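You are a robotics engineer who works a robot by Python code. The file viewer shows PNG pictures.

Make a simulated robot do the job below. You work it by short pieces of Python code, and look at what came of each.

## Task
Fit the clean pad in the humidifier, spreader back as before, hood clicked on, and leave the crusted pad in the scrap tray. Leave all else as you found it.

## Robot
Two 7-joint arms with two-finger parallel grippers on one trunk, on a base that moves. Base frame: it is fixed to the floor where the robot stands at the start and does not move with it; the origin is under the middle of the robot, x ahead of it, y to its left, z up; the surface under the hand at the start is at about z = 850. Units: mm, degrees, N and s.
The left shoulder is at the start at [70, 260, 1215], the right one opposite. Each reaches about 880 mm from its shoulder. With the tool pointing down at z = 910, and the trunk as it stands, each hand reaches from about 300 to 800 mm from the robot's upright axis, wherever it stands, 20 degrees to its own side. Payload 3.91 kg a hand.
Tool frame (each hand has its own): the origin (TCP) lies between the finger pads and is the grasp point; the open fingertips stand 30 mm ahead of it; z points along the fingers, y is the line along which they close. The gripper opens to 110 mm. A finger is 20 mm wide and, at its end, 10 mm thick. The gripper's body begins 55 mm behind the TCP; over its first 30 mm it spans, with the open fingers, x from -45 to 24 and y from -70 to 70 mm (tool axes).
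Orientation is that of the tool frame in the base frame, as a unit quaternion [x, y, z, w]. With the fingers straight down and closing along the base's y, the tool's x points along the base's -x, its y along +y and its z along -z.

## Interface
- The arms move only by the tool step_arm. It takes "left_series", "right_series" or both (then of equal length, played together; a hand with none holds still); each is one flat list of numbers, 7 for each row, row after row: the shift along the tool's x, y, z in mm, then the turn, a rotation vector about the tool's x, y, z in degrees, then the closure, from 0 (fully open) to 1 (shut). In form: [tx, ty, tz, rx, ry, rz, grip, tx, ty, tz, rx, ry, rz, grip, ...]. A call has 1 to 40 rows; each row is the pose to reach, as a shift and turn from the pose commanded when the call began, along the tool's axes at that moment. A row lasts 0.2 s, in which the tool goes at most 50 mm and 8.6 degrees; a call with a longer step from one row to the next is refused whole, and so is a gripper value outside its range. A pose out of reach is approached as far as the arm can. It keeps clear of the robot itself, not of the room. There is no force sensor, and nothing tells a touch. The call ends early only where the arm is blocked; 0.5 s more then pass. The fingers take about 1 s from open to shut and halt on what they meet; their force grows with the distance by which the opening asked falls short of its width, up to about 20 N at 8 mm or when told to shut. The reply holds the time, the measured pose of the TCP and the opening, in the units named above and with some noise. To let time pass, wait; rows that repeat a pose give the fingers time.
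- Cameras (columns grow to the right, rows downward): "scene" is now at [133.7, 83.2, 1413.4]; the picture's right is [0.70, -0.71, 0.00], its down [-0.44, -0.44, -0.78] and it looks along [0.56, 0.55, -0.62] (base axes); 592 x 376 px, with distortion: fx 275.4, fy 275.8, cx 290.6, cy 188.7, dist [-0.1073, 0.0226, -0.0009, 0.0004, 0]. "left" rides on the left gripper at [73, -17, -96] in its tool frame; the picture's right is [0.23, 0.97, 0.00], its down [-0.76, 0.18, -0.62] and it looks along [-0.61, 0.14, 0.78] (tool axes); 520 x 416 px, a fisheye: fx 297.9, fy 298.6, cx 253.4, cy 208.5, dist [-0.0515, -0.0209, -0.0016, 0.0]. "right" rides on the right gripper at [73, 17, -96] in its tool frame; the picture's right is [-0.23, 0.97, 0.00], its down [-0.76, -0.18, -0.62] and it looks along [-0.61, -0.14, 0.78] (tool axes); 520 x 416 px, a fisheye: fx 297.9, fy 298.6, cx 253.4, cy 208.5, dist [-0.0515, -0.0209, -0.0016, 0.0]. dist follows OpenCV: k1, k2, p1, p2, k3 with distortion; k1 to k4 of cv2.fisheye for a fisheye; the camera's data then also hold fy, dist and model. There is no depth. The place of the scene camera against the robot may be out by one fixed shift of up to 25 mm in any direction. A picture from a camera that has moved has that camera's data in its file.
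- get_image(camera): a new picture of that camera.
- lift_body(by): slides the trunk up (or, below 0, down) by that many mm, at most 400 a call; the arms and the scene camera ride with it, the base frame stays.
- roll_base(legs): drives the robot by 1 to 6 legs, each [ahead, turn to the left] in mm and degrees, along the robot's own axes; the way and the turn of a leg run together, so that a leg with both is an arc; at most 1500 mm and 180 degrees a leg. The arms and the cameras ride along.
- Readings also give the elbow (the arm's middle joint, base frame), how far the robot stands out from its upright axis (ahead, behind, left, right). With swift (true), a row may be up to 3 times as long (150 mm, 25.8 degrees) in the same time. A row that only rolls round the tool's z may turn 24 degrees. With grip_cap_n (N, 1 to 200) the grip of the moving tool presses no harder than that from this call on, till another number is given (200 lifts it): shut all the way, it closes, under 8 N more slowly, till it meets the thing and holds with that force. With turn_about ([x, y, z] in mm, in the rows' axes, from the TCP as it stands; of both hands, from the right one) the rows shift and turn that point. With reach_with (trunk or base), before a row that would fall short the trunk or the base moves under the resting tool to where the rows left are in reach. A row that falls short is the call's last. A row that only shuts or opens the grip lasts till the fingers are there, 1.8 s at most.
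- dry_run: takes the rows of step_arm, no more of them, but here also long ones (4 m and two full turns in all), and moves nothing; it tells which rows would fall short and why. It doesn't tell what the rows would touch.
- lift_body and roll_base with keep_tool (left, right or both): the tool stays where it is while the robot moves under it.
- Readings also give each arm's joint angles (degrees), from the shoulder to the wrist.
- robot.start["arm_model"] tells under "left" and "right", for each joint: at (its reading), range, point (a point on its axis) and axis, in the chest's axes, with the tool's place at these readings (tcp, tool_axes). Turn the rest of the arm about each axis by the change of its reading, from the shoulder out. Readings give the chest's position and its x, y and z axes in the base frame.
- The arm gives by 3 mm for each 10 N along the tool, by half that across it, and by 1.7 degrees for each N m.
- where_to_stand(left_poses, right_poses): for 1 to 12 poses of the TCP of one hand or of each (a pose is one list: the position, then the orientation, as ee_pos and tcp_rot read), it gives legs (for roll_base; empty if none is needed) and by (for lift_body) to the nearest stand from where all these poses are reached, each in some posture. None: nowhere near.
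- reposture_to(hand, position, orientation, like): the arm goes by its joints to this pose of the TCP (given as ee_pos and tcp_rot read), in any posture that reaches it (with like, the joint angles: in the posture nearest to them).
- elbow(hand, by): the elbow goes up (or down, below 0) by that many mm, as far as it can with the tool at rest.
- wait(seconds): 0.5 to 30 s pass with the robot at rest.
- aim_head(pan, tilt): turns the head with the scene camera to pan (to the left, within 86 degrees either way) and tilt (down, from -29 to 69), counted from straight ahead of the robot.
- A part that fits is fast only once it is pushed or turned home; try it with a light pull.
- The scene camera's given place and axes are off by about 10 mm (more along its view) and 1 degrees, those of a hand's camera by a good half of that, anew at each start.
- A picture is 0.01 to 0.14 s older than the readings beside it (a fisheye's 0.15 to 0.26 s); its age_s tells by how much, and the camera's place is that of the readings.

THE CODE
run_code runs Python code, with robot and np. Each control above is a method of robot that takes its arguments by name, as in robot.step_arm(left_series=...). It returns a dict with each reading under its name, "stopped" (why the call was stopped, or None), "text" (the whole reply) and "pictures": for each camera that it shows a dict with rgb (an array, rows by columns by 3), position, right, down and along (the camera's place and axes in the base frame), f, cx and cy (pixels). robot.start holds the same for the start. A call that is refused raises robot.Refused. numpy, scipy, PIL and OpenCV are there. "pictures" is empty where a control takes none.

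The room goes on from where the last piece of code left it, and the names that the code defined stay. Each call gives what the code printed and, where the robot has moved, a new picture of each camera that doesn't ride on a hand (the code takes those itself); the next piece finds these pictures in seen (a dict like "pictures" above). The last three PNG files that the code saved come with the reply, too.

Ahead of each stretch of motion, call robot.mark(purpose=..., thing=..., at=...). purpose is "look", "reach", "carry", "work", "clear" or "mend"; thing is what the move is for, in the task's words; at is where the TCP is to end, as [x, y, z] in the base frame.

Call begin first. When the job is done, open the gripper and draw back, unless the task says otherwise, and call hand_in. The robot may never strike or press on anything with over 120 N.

Request:
begin()

```text
The code runs in /workdir/runs/start0.
clock: 0.0
left_ee_pos: [194.0, 635.7, 1092.2]
left_tcp_rot: [0.0, 1.0, 0.0, 0.0]
left_opening: 109.8
left_joint angles: [37.8, 126.2, -43.9, 117.6, -76.2, 24.4, 96.5]
left_elbow: [-40.1, 577.6, 1391.9]
right_ee_pos: [526.7, 24.9, 1094.2]
right_tcp_rot: [0.001, 1.0, -0.001, 0.0]
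right_opening: 110.1
right_joint angles: [132.8, -12.6, -134.9, 85.0, -36.4, 45.7, -167.1]
right_elbow: [350.6, -157.6, 1449.8]
trunk travel left (down, up): [-725.0, 215.0]
robot x, y, heading: [-2.9, -0.1, 0.4]
stands out: [576.0, 284.0, 706.0, 328.0]
chest position: [-0.8, 1.3, 1214.4]
chest axes: [[1.0, 0.0, -0.0001], [0.0, 1.0, -0.0003], [0.0001, 0.0003, 1.0]]
head pan, tilt: [44.7, 38.3]
at 0 s; pictures: scene
```

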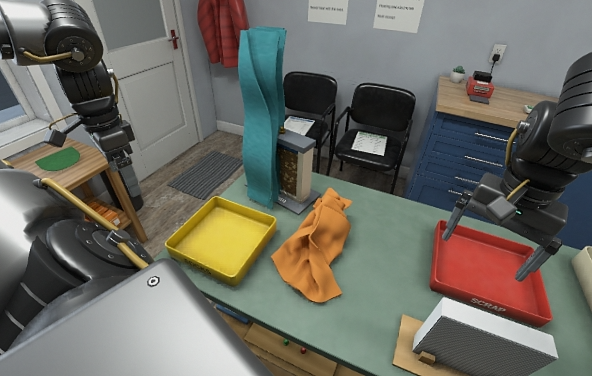

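```python
import numpy as np, cv2
from PIL import Image
print(robot.start.keys())
def save(img,name,s=2):
    im=Image.fromarray(img); im=im.resize((im.width*s,im.height*s),Image.LANCZOS); im.save(name)
P={}
for c in ['scene','left','right']:
    r=robot.get_image(camera=c)
    p=r['pictures'][c]; P[c]=p
    print(c,{k:v for k,v in p.items() if k!='rgb'})
    save(p['rgb'],c+'.png',3 if c=='scene' else 2)
print(r['text'])
print(robot.start['arm_model'])
```

```text
dict_keys(['stopped', 'text', 'clock', 'left_ee_pos', 'left_tcp_rot', 'left_opening', 'left_joint angles', 'left_elbow', 'right_ee_pos', 'right_tcp_rot', 'right_opening', 'right_joint angles', 'right_elbow', 'trunk travel left (down, up)', 'robot x, y, heading', 'stands out', 'chest position', 'chest axes', 'head pan, tilt', 'pictures', 'arm_model'])
scene {'position': array([ 133.7,   83.2, 1413.4]), 'right': array([ 7.040e-01, -7.102e-01,  1.000e-04]), 'down': array([-0.4401, -0.4364, -0.7847]), 'along': array([ 0.5574,  0.5524, -0.6198]), 'f': 275.4, 'cx': 290.6, 'cy': 188.7, 'fy': 275.8, 'dist': array([-0.1073,  0.0226, -0.0009,  0.0004,  0.    ]), 'model': 'radial', 'age_s': 0.045}
left {'position': array([ 122.4,  617.5, 1187.8]), 'right': array([-2.264e-01,  9.740e-01,  2.000e-04]), 'down': array([0.7631, 0.1773, 0.6215]), 'along': array([ 0.6053,  0.1409, -0.7834]), 'f': 297.9, 'cx': 253.4, 'cy': 208.5, 'fy': 298.6, 'dist': array([-0.0515, -0.0209, -0.0016,  0.    ]), 'model': 'fisheye', 'age_s': 0.183}
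right {'position': array([ 454.8,   42.7, 1190.7]), 'right': array([ 0.228 ,  0.9737, -0.0022]), 'down': array([ 0.7621, -0.177 ,  0.6228]), 'along': array([ 0.606 , -0.1437, -0.7823]), 'f': 297.9, 'cx': 253.4, 'cy': 208.5, 'fy': 298.6, 'dist': array([-0.0515, -0.0209, -0.0016,  0.    ]), 'model': 'fisheye', 'age_s': 0.185}
taken
{'left': {'at': [37.78, 126.16, -43.93, 117.63, -76.19, 24.36, 96.46], 'range': [[-66.0, 170.0], [-23.0, 147.0], [-147.0, 147.0], [2.0, 144.0], [-84.0, 84.0], [-115.0, 115.0], [-172.0, 172.0]], 'point': [[69.9, 187.4, 0.1], [69.9, 259.8, 0.2], [28.8, 351.4, 53.1], [-38.6, 577.9, 176.6], [191.1, 603.3, 139.0], [194.7, 635.1, 68.4], [194.7, 635.1, 13.4]], 'axis': [[0.0, -1.0, -0.0003], [0.7903, -0.0002, 0.6128], [0.3615, -0.8073, -0.4665], [-0.1919, 0.4252, -0.8845], [-0.1028, -0.905, -0.4128], [-0.9936, 0.1129, 0.0], [-0.0001, -0.0003, 1.0]], 'slides': [False, False, False, False, False, False, False], 'tcp': [194.7, 635.1, -121.6], 'tool_axes': [[-1.0, 0.0004, -0.0001], [0.0004, 1.0, 0.0003], [0.0001, 0.0003, -1.0]]}, 'right': {'at': [132.85, -12.59, -134.94, 85.01, -36.43, 45.7, -167.06], 'range': [[-66.0, 170.0], [-23.0, 147.0], [-147.0, 147.0], [2.0, 144.0], [-84.0, 84.0], [-115.0, 115.0], [-172.0, 172.0]], 'point': [[69.9, -188.2, 0.0], [69.9, -260.5, 0.0], [151.1, -235.8, 75.4], [352.0, -156.7, 231.9], [472.5, 12.3, 123.5], [526.5, 24.7, 69.4], [526.5, 24.6, 14.4]], 'axis': [[0.0, -1.0, -0.0003], [0.6802, 0.0002, -0.7331], [0.7154, 0.2177, 0.6639], [-0.5943, 0.6893, 0.4144], [0.6808, 0.1569, 0.7155], [-0.2238, 0.9746, -0.0007], [-0.0002, -0.0008, -1.0]], 'slides': [False, False, False, False, False, False, False], 'tcp': [526.5, 24.5, -120.6], 'tool_axes': [[-1.0, 0.0002, 0.0002], [0.0002, 1.0, -0.0008], [-0.0002, -0.0008, -1.0]]}}
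at 0 s; pictures: scene.png, left.png, right.png
```

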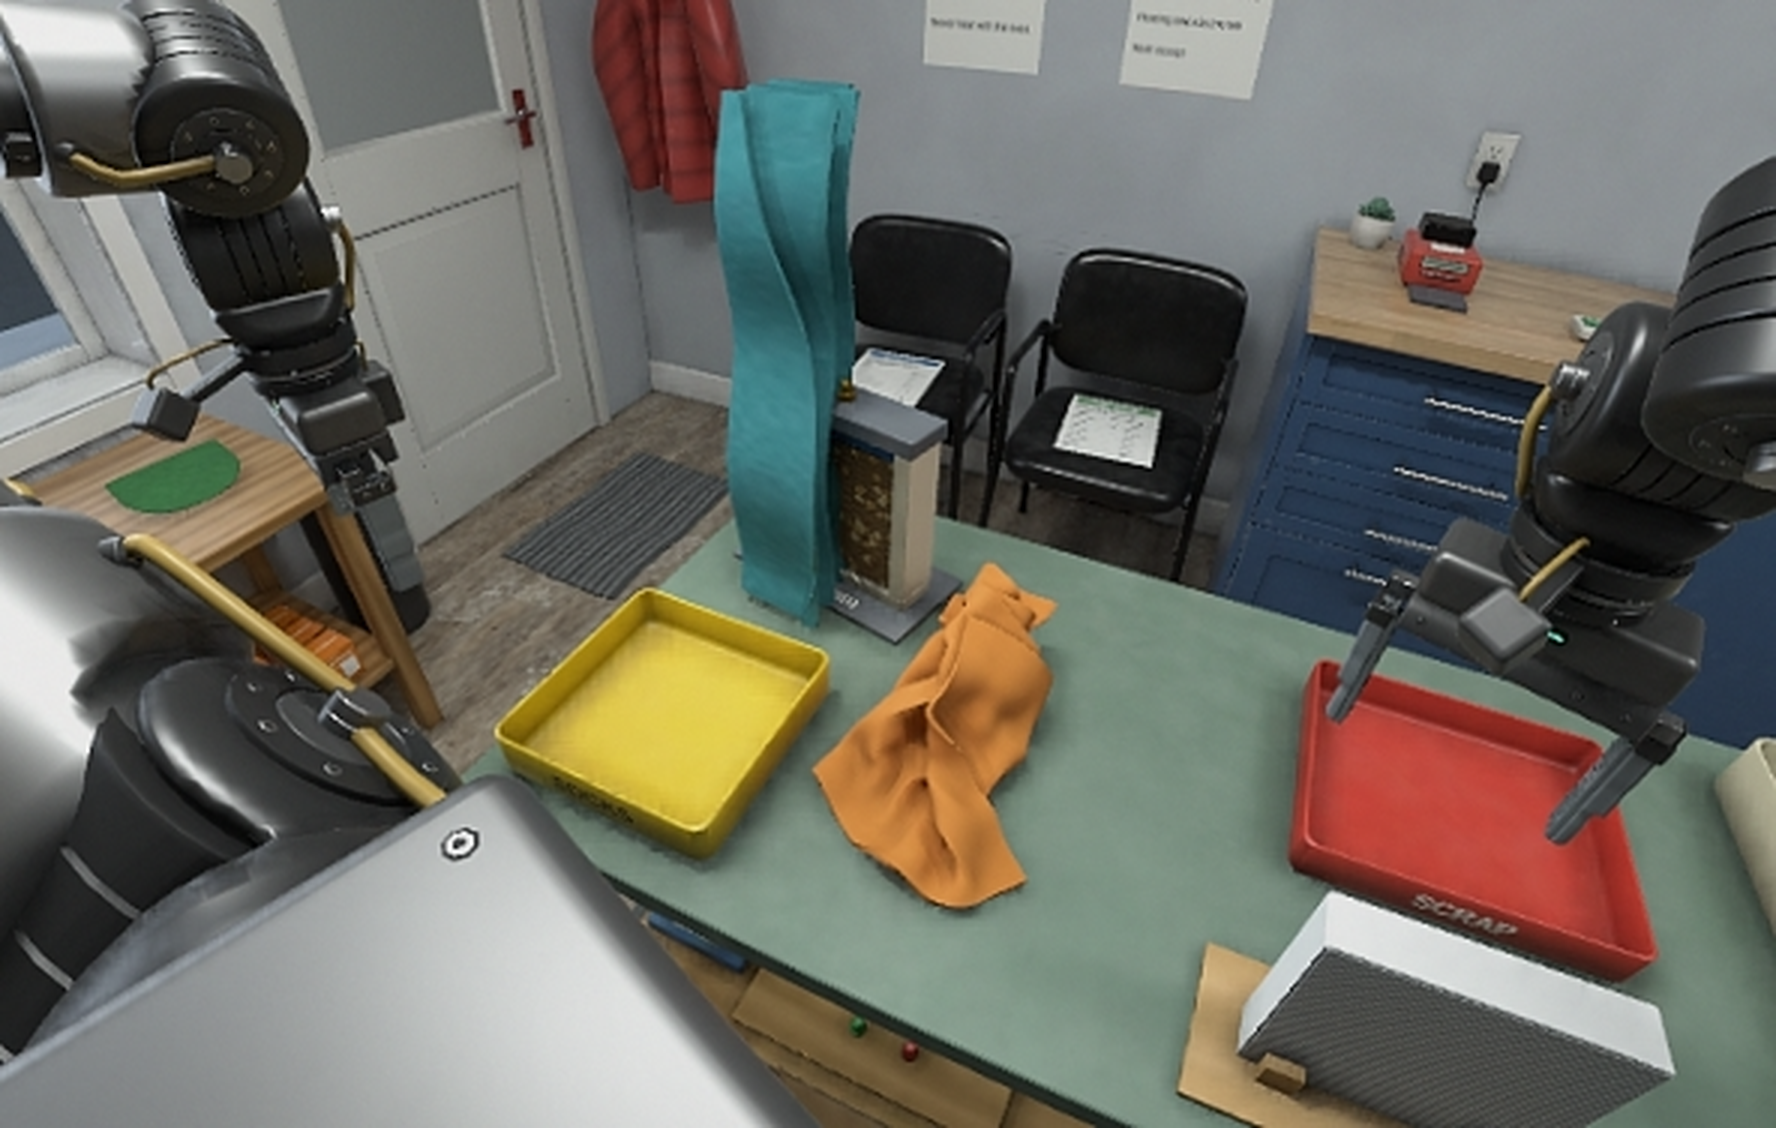

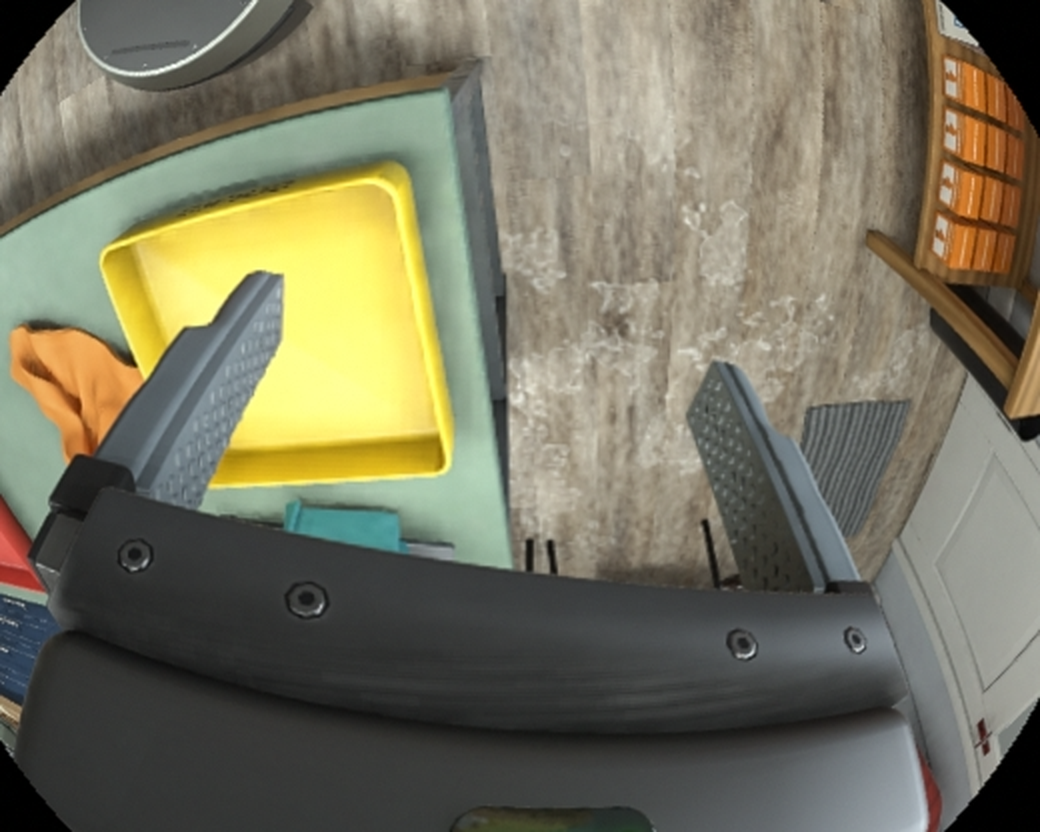

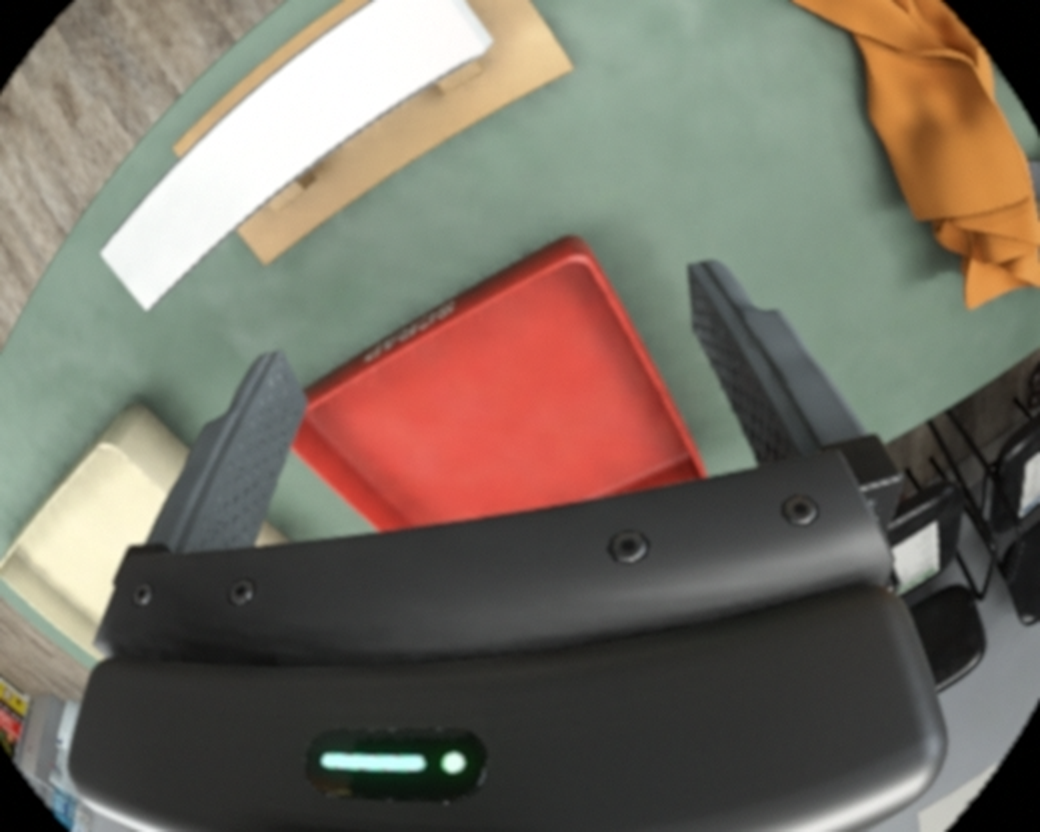

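```python
def crop(img,x0,y0,x1,y1,name,s=6):
    im=Image.fromarray(img[y0:y1,x0:x1]); im=im.resize((im.width*s,im.height*s),Image.BICUBIC); im.save(name)
crop(P['scene']['rgb'],215,15,355,225,'a.png',6)
S0=P['scene']
robot.mark(purpose='look',thing='table with humidifier, hood and pads',at=[527,25,1094])
r=robot.aim_head(pan=-15,tilt=40)
print(r['text'])
S1=robot.get_image(camera='scene')['pictures']['scene']
save(S1['rgb'],'scene.png',3)
```

```text
clock: 1.7
left_ee_pos: [194.0, 635.7, 1092.2]
left_tcp_rot: [0.0, 1.0, 0.0, 0.0]
left_opening: 109.8
left_joint angles: [37.8, 126.2, -43.9, 117.6, -76.2, 24.4, 96.5]
left_elbow: [-40.1, 577.6, 1391.9]
right_ee_pos: [526.7, 24.9, 1094.2]
right_tcp_rot: [0.001, 1.0, -0.001, 0.0]
right_opening: 110.1
right_joint angles: [132.8, -12.6, -134.9, 85.0, -36.4, 45.7, -167.1]
right_elbow: [350.6, -157.6, 1449.8]
trunk travel left (down, up): [-725.0, 215.0]
robot x, y, heading: [-2.9, -0.1, 0.4]
stands out: [576.0, 284.0, 706.0, 328.0]
chest position: [-0.8, 1.3, 1214.4]
chest axes: [[1.0, 0.0, -0.0001], [0.0, 1.0, -0.0003], [0.0001, 0.0003, 1.0]]
head pan, tilt: [-14.9, 40.0]
at 2 s; pictures: scene, a.png, scene.png
```

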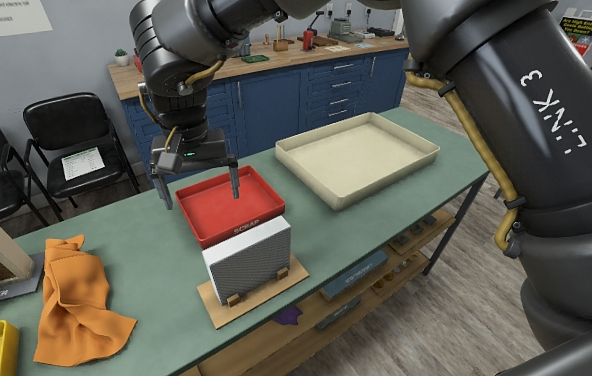

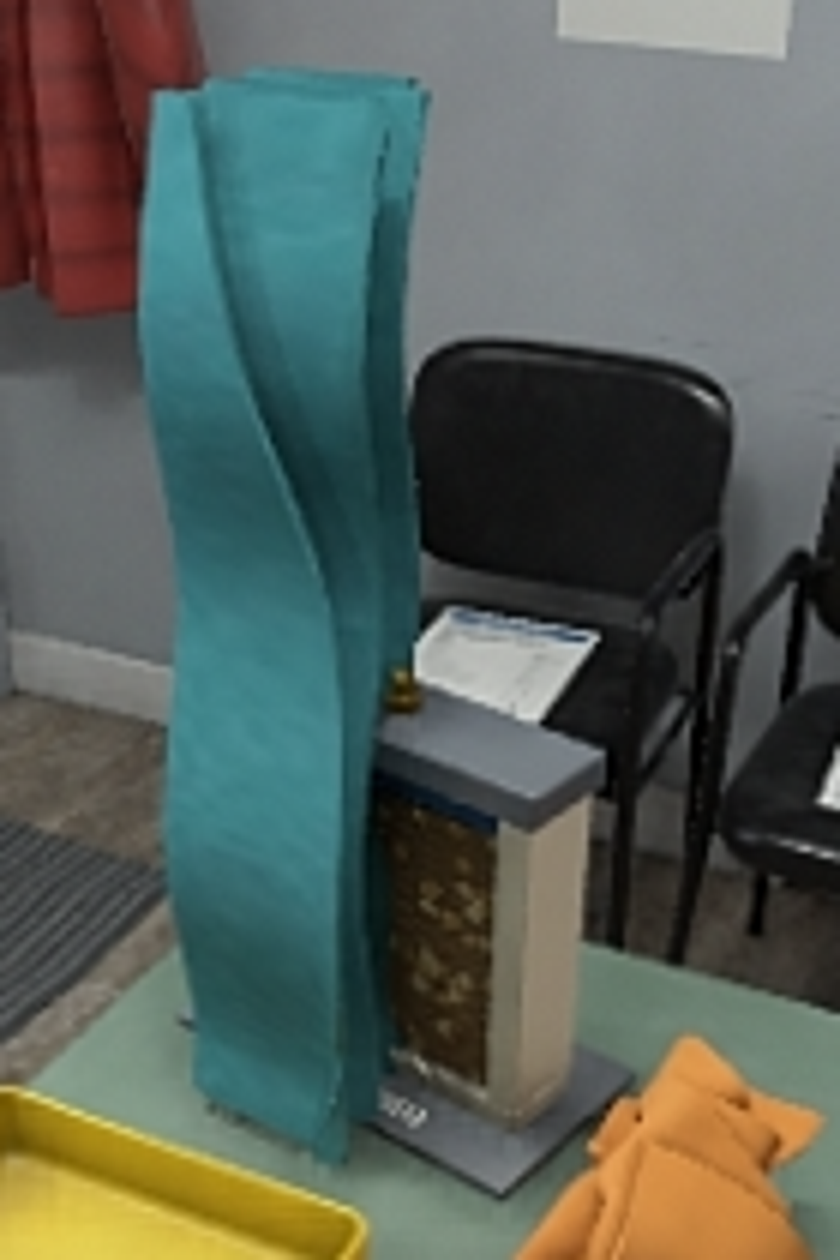

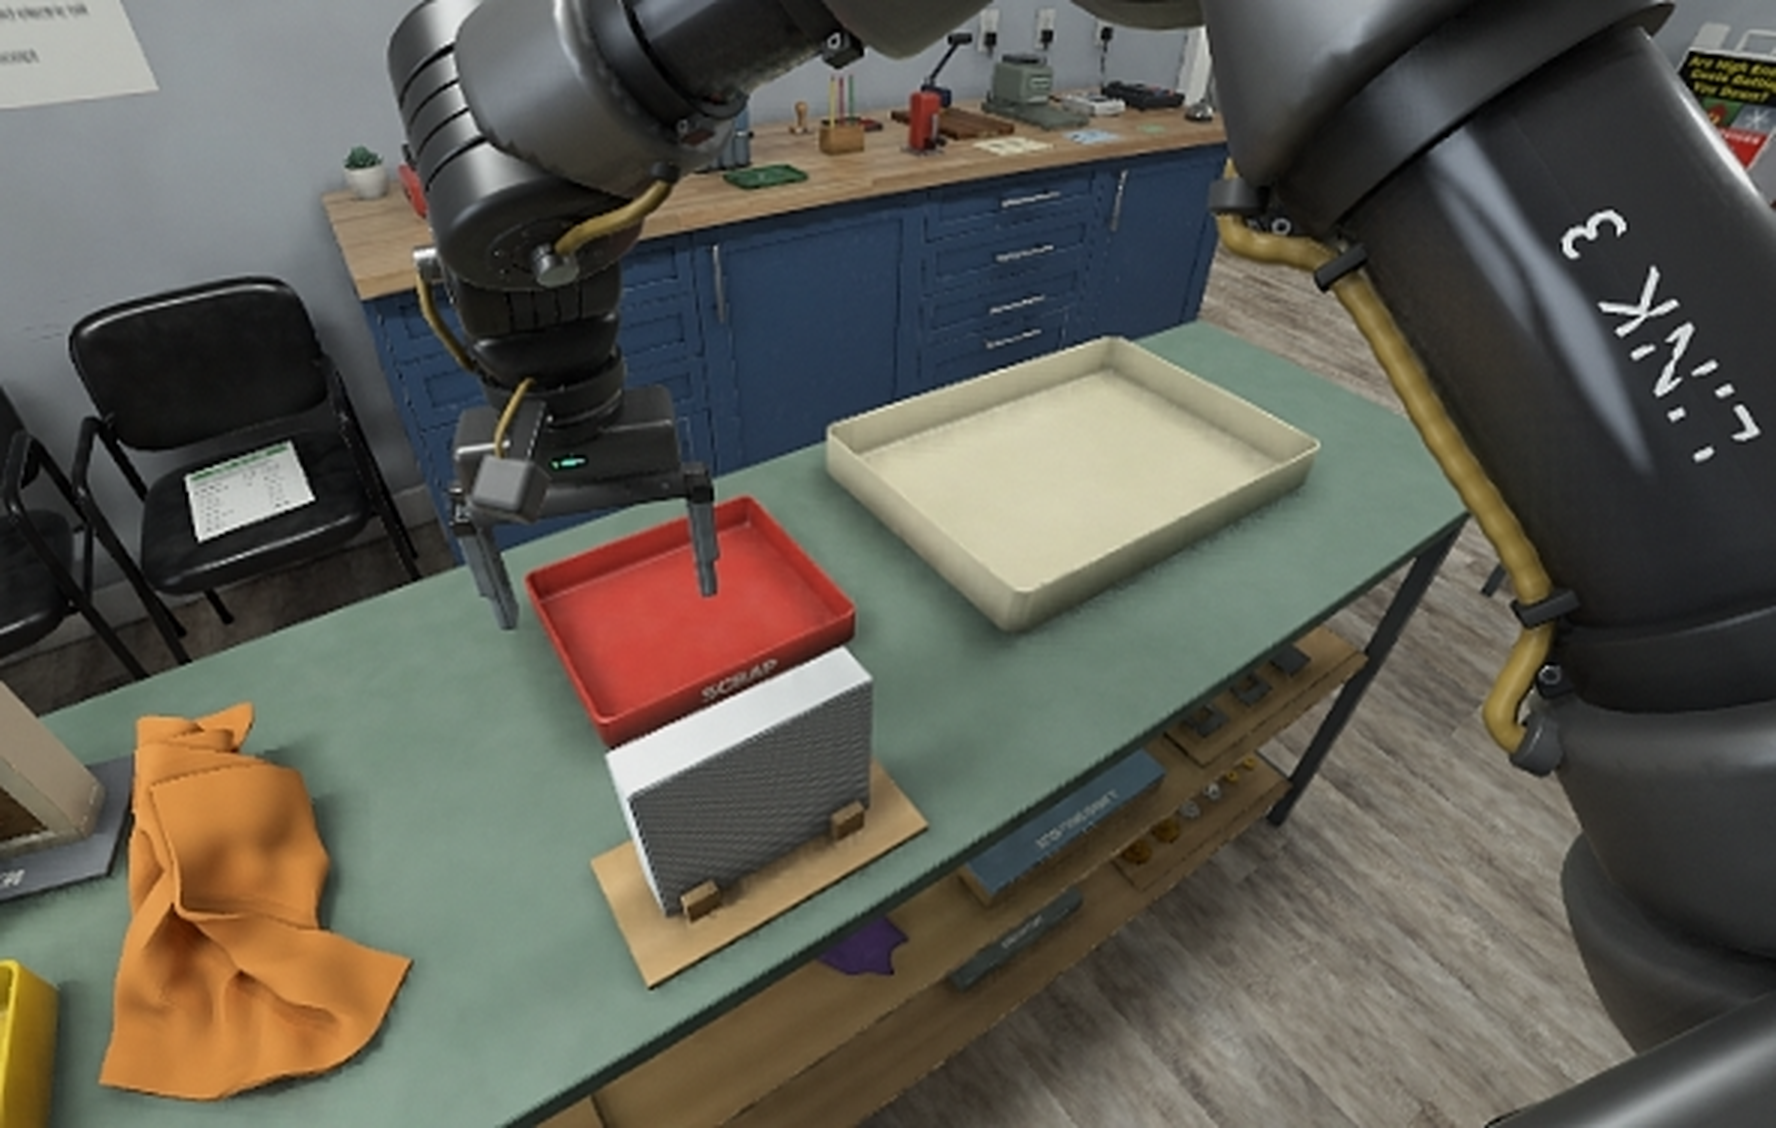

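```python
robot.mark(purpose='look',thing='humidifier',at=[527,25,1094])
r=robot.aim_head(pan=42,tilt=33)
S2=robot.get_image(camera='scene')['pictures']['scene']
save(S2['rgb'],'scene.png',3)
L=robot.get_image(camera='left')['pictures']['left']
save(L['rgb'],'left.png',2)
print({k:v for k,v in S2.items() if k!='rgb'})
```

```text
{'position': array([ 141.3,   82.6, 1424.5]), 'right': array([ 6.695e-01, -7.428e-01,  1.000e-04]), 'down': array([-0.4048, -0.3651, -0.8384]), 'along': array([ 0.6228,  0.5613, -0.5451]), 'f': 275.4, 'cx': 290.6, 'cy': 188.7, 'fy': 275.8, 'dist': array([-0.1073,  0.0226, -0.0009,  0.0004,  0.    ]), 'model': 'radial', 'age_s': 0.034}
at 3 s; pictures: scene, scene.png, left.png
```

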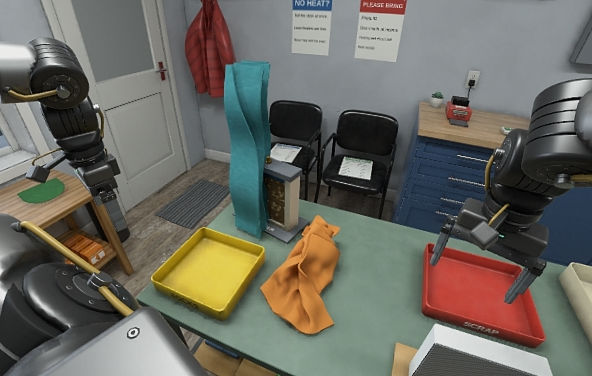

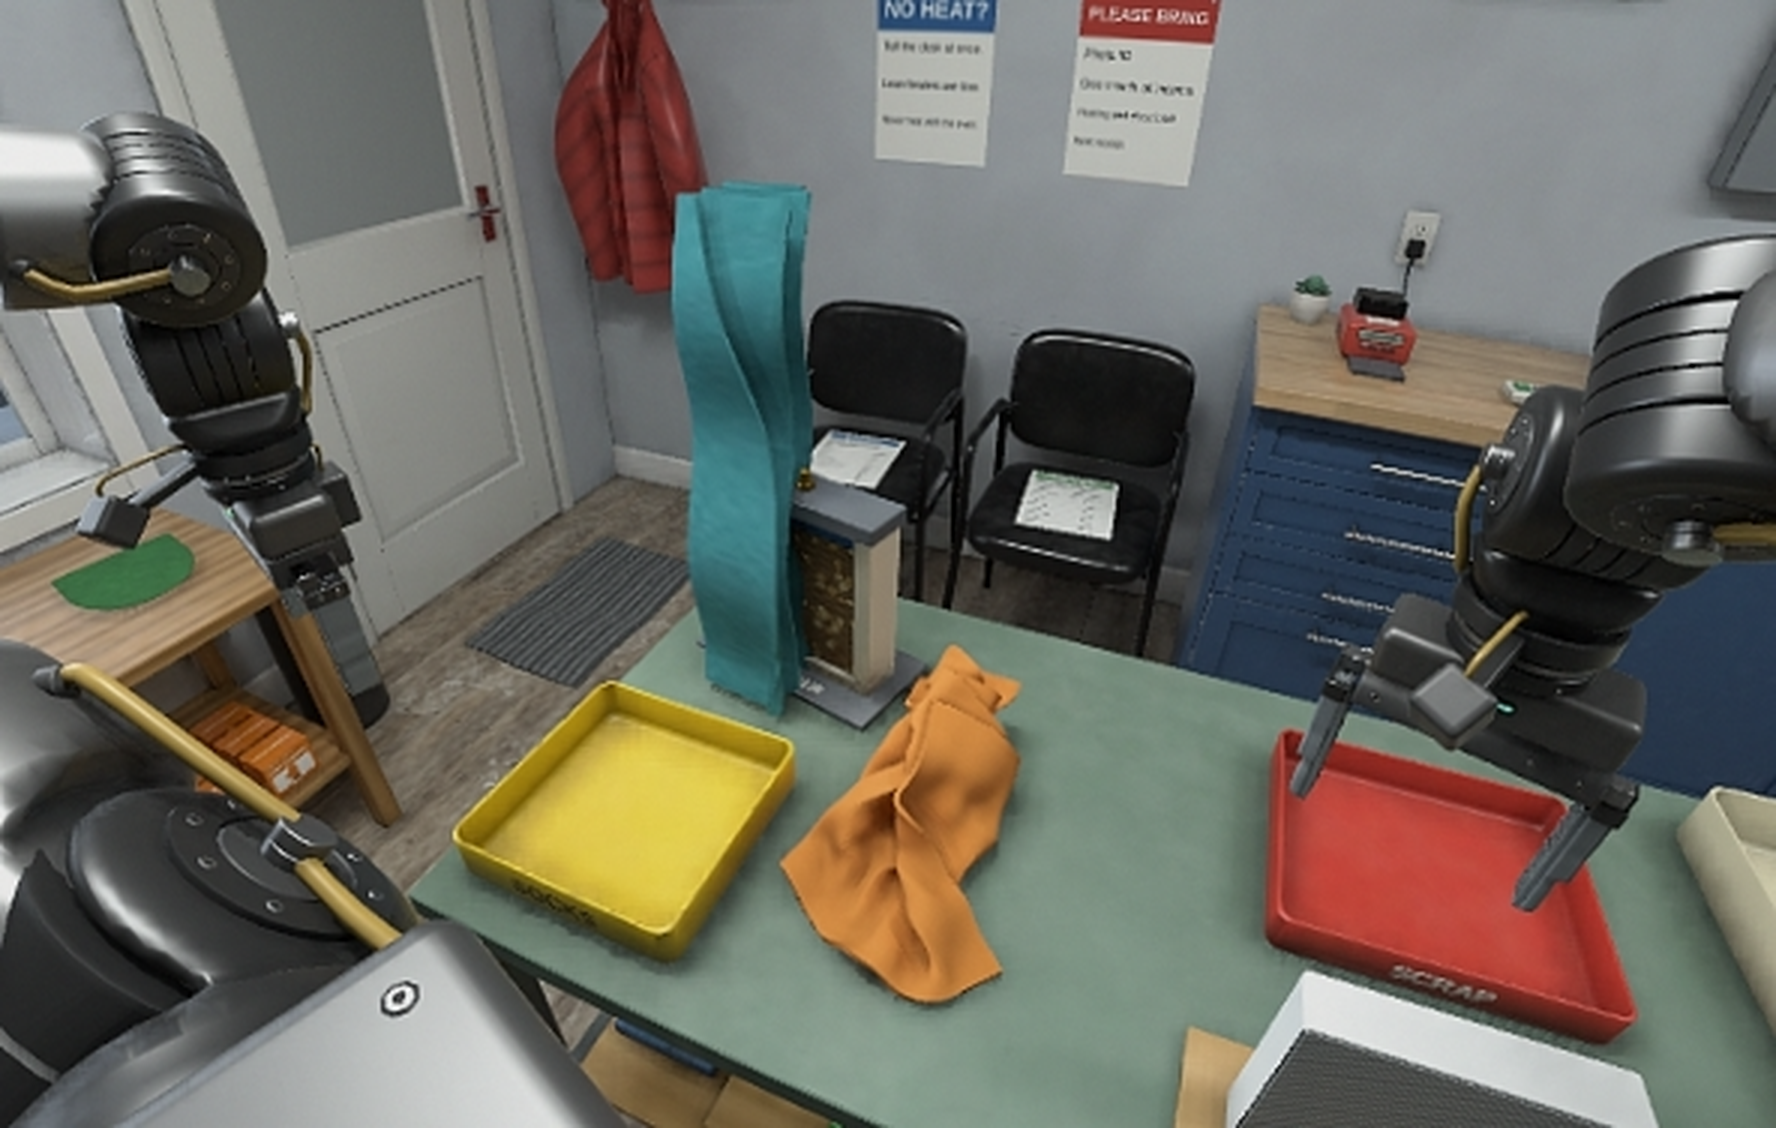

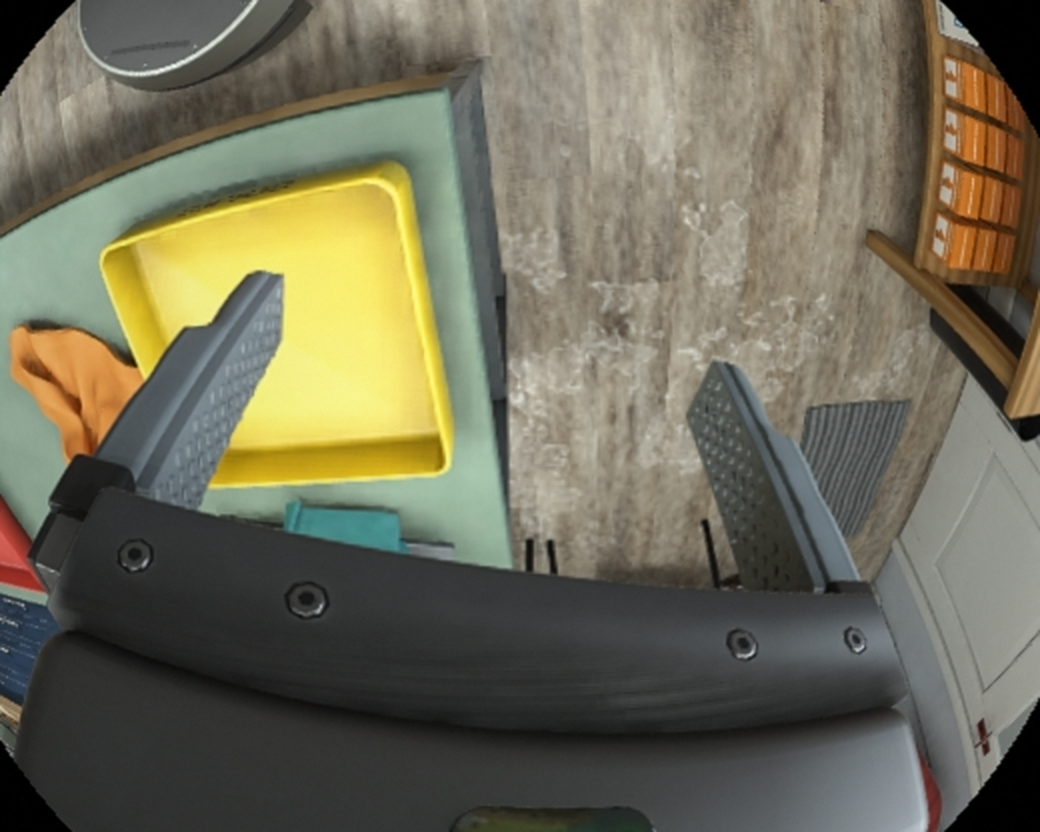

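```python
from scipy.spatial.transform import Rotation as Rot
def KD(p):
    K=np.array([[p['f'],0,p['cx']],[0,p['fy'],p['cy']],[0,0,1.]]); return K,np.array(p['dist'],float)
def Rc(p):
    M=np.stack([p['right'],p['down'],p['along']],1); u,s,vt=np.linalg.svd(M); return u@vt
def ray(p,u,v):
    K,D=KD(p); pt=np.array([[[u,v]]],float)
    if p['model']=='fisheye': n=cv2.fisheye.undistortPoints(pt,K,D.reshape(4,1))[0,0]
    else: n=cv2.undistortPointsIter(pt,K,D,None,None,(3,100,1e-9))[0,0]
    d=Rc(p)@np.array([n[0],n[1],1.]); return np.array(p['position'],float),d/np.linalg.norm(d)
def onz(p,u,v,z):
    o,d=ray(p,u,v); return o+d*(z-o[2])/d[2]
def onplane(p,u,v,p0,n):
    o,d=ray(p,u,v); return o+d*np.dot(np.array(p0)-o,n)/np.dot(d,n)
def proj(p,X):
    X=np.atleast_2d(np.array(X,float)); c=(X-p['position'])@Rc(p); K,D=KD(p)
    if p['model']=='fisheye':
        r=np.hypot(c[:,0],c[:,1]); th=np.arctan2(r,c[:,2]); td=th*(1+D[0]*th**2+D[1]*th**4+D[2]*th**6+D[3]*th**8)
        s=td/np.maximum(r,1e-9); return np.stack([K[0,0]*c[:,0]*s+K[0,2],K[1,1]*c[:,1]*s+K[1,2]],1)
    return cv2.projectPoints(c,np.zeros(3),np.zeros(3),K,D)[0][:,0]
def tri(obs):
    A=np.zeros((3,3));b=np.zeros(3);rs=[]
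    for p,u,v in obs:
        o,d=ray(p,u,v);M=np.eye(3)-np.outer(d,d);A+=M;b+=M@o;rs.append((o,M))
    X=np.linalg.solve(A,b); return X,[round(float(np.linalg.norm(M@(X-o))),1) for o,M in rs]
np.set_printoptions(precision=1,suppress=True)
for n,(u,v) in dict(cloth_bl=(745,597),cloth_br=(818,625),base_fr=(897,641),base_br=(962,578),base_fl=(735,555),tablecorner=(415,900)).items():
    print(n,onz(S0,u/3,v/3,850))
print('cloth in left cam',onz(L,288/2,505/2,850),onz(L,398/2,513/2,850),onz(L,453/2,545/2,850))
print('table corner',onz(L,450/2,90/2,850),onz(S2,413/3,897/3,850))
print('tri',tri([(S0,818/3,625/3),(L,288/2,503/2)]),tri([(S0,745/3,597/3),(L,398/2,513/2)]))
print('yellow rim', tri([(S2,455/3,832/3),(L,403/2,168/2)]),tri([(S2,608/3,683/3),(L,450/2,468/2)]),tri([(S2,668/3,932/3),(L,104/2,252/2)]))
for n,(u,v) in dict(rack1=(592,863),rack2=(650,988),rack3=(928,826)).items(): print(n,onz(S1,u/3,v/3,855))
Rr=P['right']
print('pad top',tri([(S1,608/3,752/3),(Rr,492/2,44/2)]),tri([(S1,845/3,648/3),(Rr,148/2,310/2)]),tri([(S1,872/3,680/3),(Rr,101/2,255/2)]))
print('rack',tri([(S1,592/3,863/3),(Rr,572/2,68/2)]))
crop(S2['rgb'],215,130,325,250,'a.png',10)
```

```text
cloth_bl [509.  643.2 850. ]
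cloth_br [534.  556.4 850. ]
base_fr [573.2 483.7 850. ]
base_br [694.3 501.4 850. ]
base_fl [546.4 708.5 850. ]
tablecorner [109.9 544.2 850. ]
cloth in left cam [523.4 512.8 850. ] [506.  611.6 850. ] [536.5 664.4 850. ]
table corner [166.2 595.5 850. ] [179.7 620.8 850. ]
tri (array([500.9, 522.6, 879.7]), [10.3, 10.3]) (array([486.7, 613.6, 874.2]), [5.6, 5.6])
yellow rim (array([211.9, 586.9, 917.7]), [12.5, 12.5]) (array([396.1, 644.7, 915.1]), [11.2, 11.2]) (array([279.7, 402.3, 910.7]), [10.1, 10.1])
rack1 [522.2  90.6 855. ]
rack2 [417.7  55.2 855. ]
rack3 [ 490.8 -161.6  855. ]
pad top (array([ 458.3,   38. , 1054.4]), [0.2, 0.2]) (array([ 507.5, -101.1, 1038.3]), [8.4, 8.4]) (array([ 480.4, -111.2, 1036.7]), [7.5, 7.5])
rack (array([478.8,  70.5, 923.4]), [5.4, 5.4])
at 3 s; pictures: a.png
```

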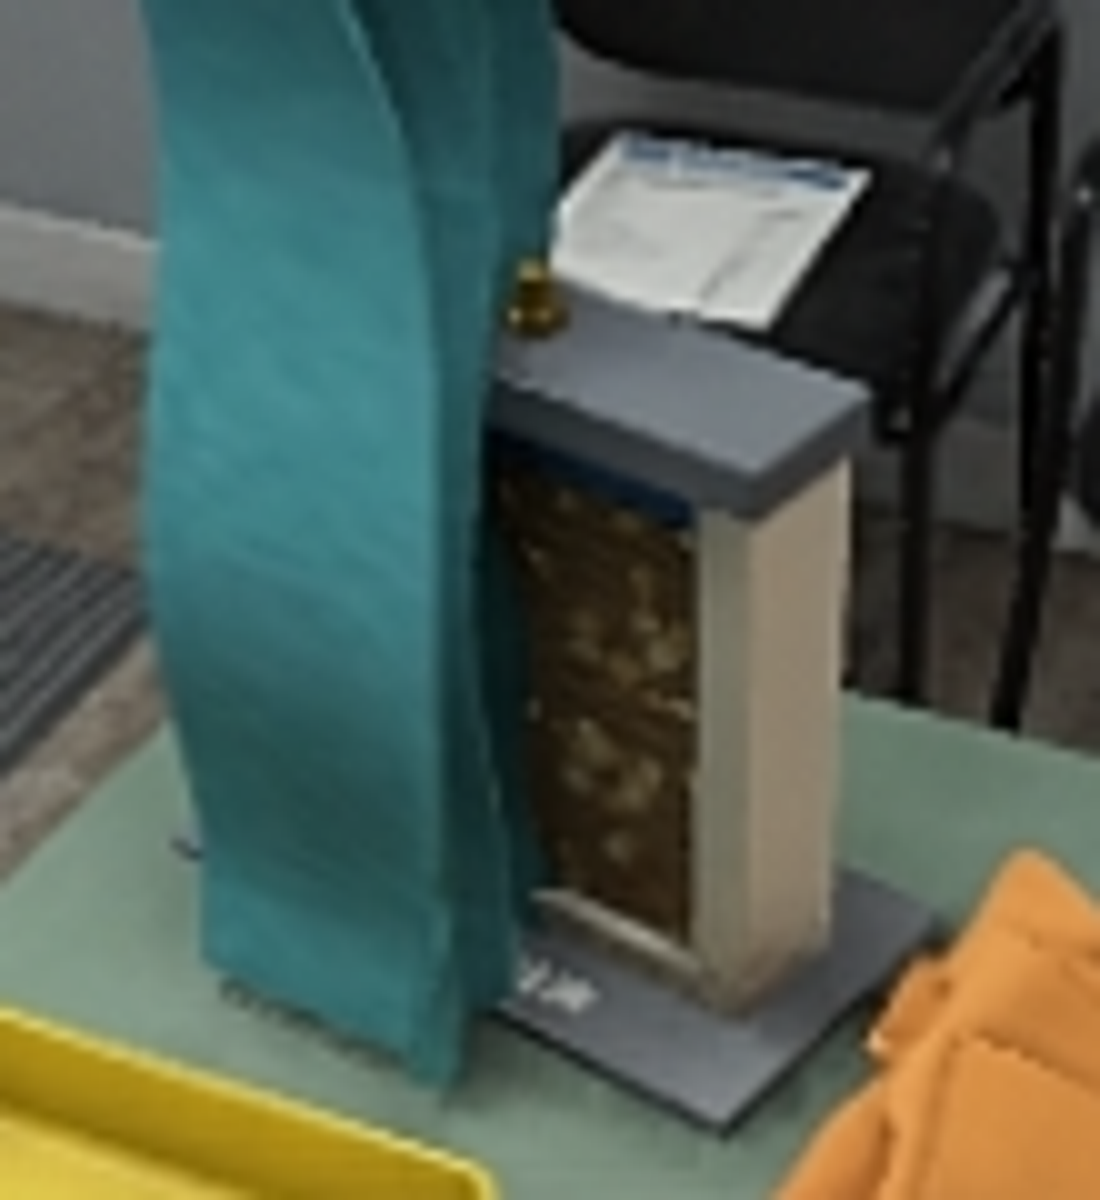

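```python
def pose(r,h): return np.array(r[h+'_ee_pos'],float),Rot.from_quat(r[h+'_tcp_rot']).as_matrix()
def draw(p,pts,name,box=None,s=6,lines=None):
    img=p['rgb']; 
    if box is None: box=(0,0,img.shape[1],img.shape[0])
    x0,y0,x1,y1=box
    im=cv2.resize(img[y0:y1,x0:x1],None,fx=s,fy=s,interpolation=cv2.INTER_CUBIC).copy()
    f=lambda q:(int(round((q[0]-x0+.5)*s-.5)),int(round((q[1]-y0+.5)*s-.5)))
    if pts is not None and len(pts):
        for q in proj(p,pts): cv2.circle(im,f(q),3,(255,0,255),-1)
    for a,b in (lines or []):
        qs=proj(p,np.linspace(a,b,12))
        for i in range(11): cv2.line(im,f(qs[i]),f(qs[i+1]),(255,0,255),1,cv2.LINE_AA)
    Image.fromarray(im).save(name); return im
tips=[]
for h in ['left','right']:
    t,R=pose(robot.start,h)
    for sy in (-1,1):
        for sx in (-1,1):
            for yy in (55,65): tips.append(t+R@np.array([sx*7,sy*yy,30]))
a=draw(S1,tips,'a.png',(140,130,260,230),8)
b=draw(S2,tips,'b.png',(410,200,560,320),8)
c=draw(S2,tips,'c.png',(70,160,160,260),8)
```

```text
at 3 s; pictures: a.png, b.png, c.png
```

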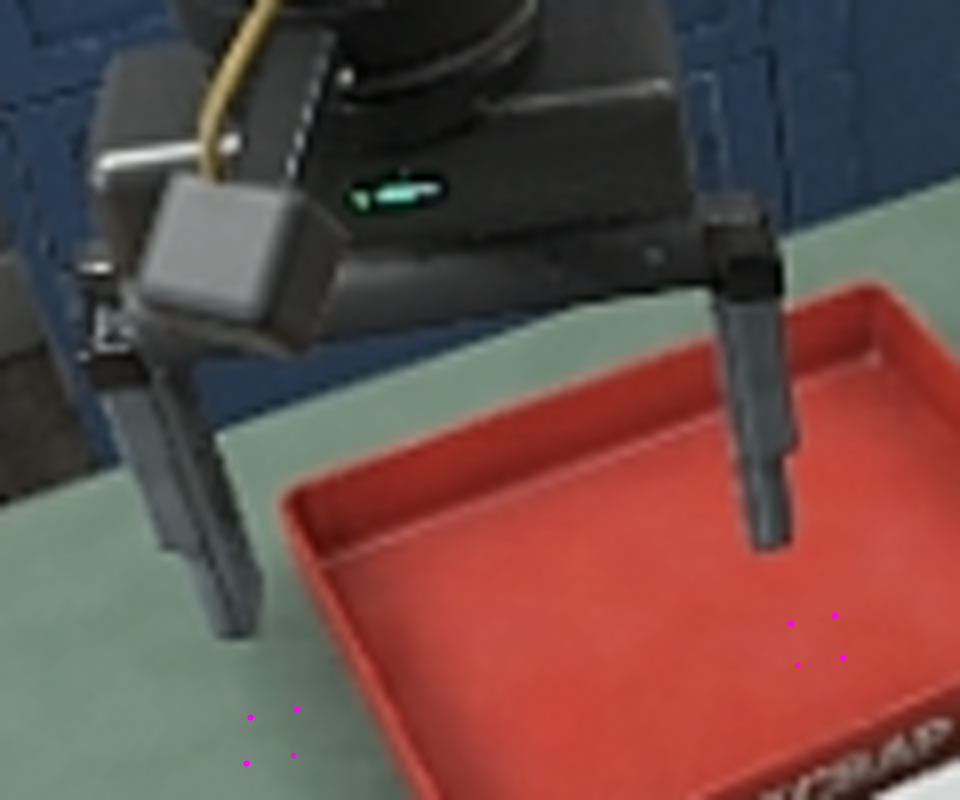

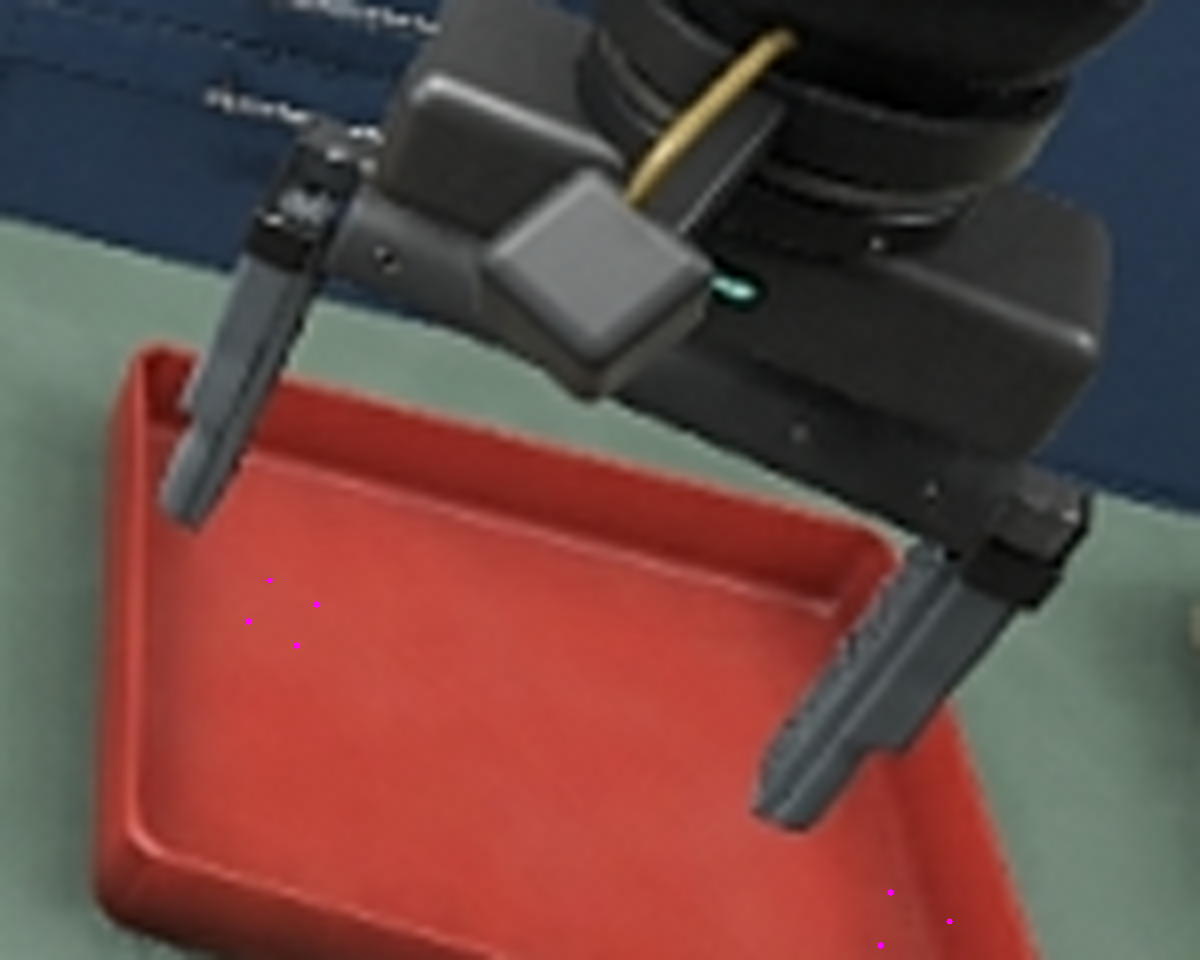

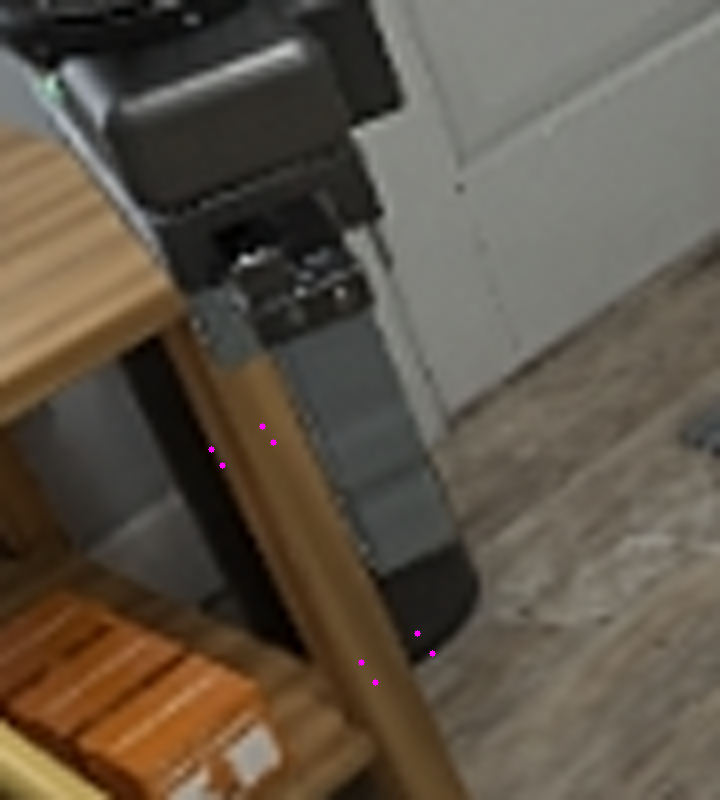

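```python
from scipy.optimize import least_squares
for p,n in [(S0,'scene'),(S1,'scene'),(S2,'scene'),(L,'left'),(Rr,'right')]: p['cam']=n; p['hd']=0.4
CAL=dict(scene=np.zeros(9),left=np.zeros(9),right=np.zeros(9))
def corr(p,cal=None):
    c=(cal or CAL)[p['cam']]; q=dict(p); R=Rc(p)
    R2=R@Rot.from_rotvec(np.radians(c[3:6])).as_matrix()
    q['position']=np.array(p['position'])+R@c[0:3]+Rot.from_euler('z',p['hd'],degrees=True).apply(c[6:9])
    q['right'],q['down'],q['along']=R2[:,0],R2[:,1],R2[:,2]
    return q
tl,Rl=pose(robot.start,'left'); tr,Rrr=pose(robot.start,'right')
known=[(S1,tr+Rrr@[9,60,30],(169.0,209.1)),(S1,tr+Rrr@[9,-60,30],(235.9,198.0)),
 (S2,tr+Rrr@[9,60,30],(432.1,264.8)),(S2,tr+Rrr@[9,-60,30],(507.0,302.4)),
 (S2,tl+Rl@[0,-65,30],(121.4,229.1)),(S2,tl+Rl@[0,55,30],(99.1,204.5)),
 (S0,tr+Rrr@[9,60,30],(1334/3-.3,720/3-.3)),(S0,tr+Rrr@[9,-60,30],(1556/3-.3,841/3-.3))]
def s3(u,v): return ((u+.5)/3-.5,(v+.5)/3-.5)
def s2(u,v): return ((u+.5)/2-.5,(v+.5)/2-.5)
tracks={
 'pad_bl':[(S1,s3(608,752)),(Rr,s2(492,44)),(S0,s3(1333,891)),(S2,s3(1306,971))],
 'pad_br':[(S1,s3(845,648)),(Rr,s2(148,310)),(S0,s3(1657,1007))],
 'pad_fr':[(S1,s3(872,680)),(Rr,s2(101,255)),(S0,s3(1674,1073))],
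 'rack_bl':[(S1,s3(592,863)),(Rr,s2(572,68)),(S0,s3(1210,943)),(S2,s3(1189,1028))],
 'red_fl':[(S1,s3(606,724)),(Rr,s2(576,243)),(S0,s3(1297,838)),(S2,s3(1273,914))],
 'y1':[(S2,s3(457,833)),(L,s2(401,169)),(S0,s3(499,733))],
 'y2':[(S2,s3(611,683)),(L,s2(447,469)),(S0,s3(648,590))],
 'y3':[(S2,s3(668,932)),(L,s2(105,253)),(S0,s3(703,829))],
 'tc':[(S2,s3(413,897)),(L,s2(450,90))],
 'or1':[(S2,s3(781,858)),(S0,s3(814,769)),(S1,s3(101,1083)),(L,s2(17,326))],
 'or2':[(S2,s3(1019,682)),(S0,s3(1057,603)),(S1,s3(250,703)),(Rr,s2(970,308))],
}
def bundle(verbose=True):
    names=list(tracks)
    X0=np.array([tri([(corr(p),*uv) for p,uv in tracks[n]])[0] for n in names])
    sig=dict(scene=np.array([7,7,12,.8,.8,.8,14,14,14]),left=np.array([3,3,5,.5,.5,.5,1e-2,1e-2,1e-2]),right=np.array([3,3,5,.5,.5,.5,1e-2,1e-2,1e-2]))
    def un(x): return dict(scene=x[:9],left=x[9:18],right=x[18:27]),x[27:].reshape(-1,3)
    def f(x):
        cal,X=un(x); res=[]; cache={}
        def cc(p):
            if id(p) not in cache: cache[id(p)]=corr(p,cal)
            return cache[id(p)]
        for p,Xk,uv in known: res+=list((proj(cc(p),Xk)[0]-uv)/1.0)
        for n,Xi in zip(names,X):
            for p,uv in tracks[n]: res+=list((proj(cc(p),Xi)[0]-uv)/0.8)
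        for k in cal: res+=list(cal[k]/sig[k])
        return np.array(res)
    s=least_squares(f,np.r_[CAL['scene'],CAL['left'],CAL['right'],X0.ravel()],loss='soft_l1',f_scale=2)
    cal,X=un(s.x); CAL.update(cal)
    if verbose:
        for k in cal: print(k,np.round(cal[k],2).tolist())
        print('known',[np.round(proj(corr(p),Xk)[0]-uv,1).tolist() for p,Xk,uv in known])
        for n,Xi in zip(names,X): print(n,Xi,[round(float(np.linalg.norm(proj(corr(p),Xi)[0]-uv)),1) for p,uv in tracks[n]])
    return dict(zip(names,X))
XX=bundle()
```

```text
scene [15.82, 7.73, -22.78, -0.5, 0.29, -0.26, -5.84, 6.02, -11.51]
left [2.31, 2.4, 3.93, 0.32, 0.53, -1.24, 0.0, 0.0, 0.0]
right [-1.99, -0.23, -3.71, 0.15, 2.68, -0.58, -0.0, -0.0, 0.0]
known [[1.1, -0.1], [0.5, -0.1], [-0.3, -0.5], [0.3, 0.3], [-1.7, 0.3], [1.4, 0.0], [-0.7, -0.9], [-0.4, -0.2]]
pad_bl [ 457.2   40.5 1008. ] [0.2, 0.7, 1.3, 0.6]
pad_br [ 516.7 -119.3  998.1] [0.6, 0.2, 0.7]
pad_fr [ 484.4 -130.5  998.8] [1.2, 0.2, 0.4]
rack_bl [483.6  81.3 854.4] [1.4, 0.2, 0.8, 0.3]
red_fl [577.9  65.2 892.9] [1.5, 1.7, 2.2, 1.9]
y1 [213.3 584.  883.4] [1.4, 1.1, 0.9]
y2 [407.1 648.  887.2] [0.6, 0.5, 0.4]
y3 [284.5 390.6 886.7] [1.7, 3.0, 1.0]
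tc [169.4 596.  837.5] [1.2, 0.6]
or1 [347.6 333.6 944. ] [4.4, 2.2, 2.6, 17.6]
or2 [633.1 332.7 928.8] [0.5, 1.1, 0.6, 0.3]
at 3 s; pictures: none, as the robot has not moved
```

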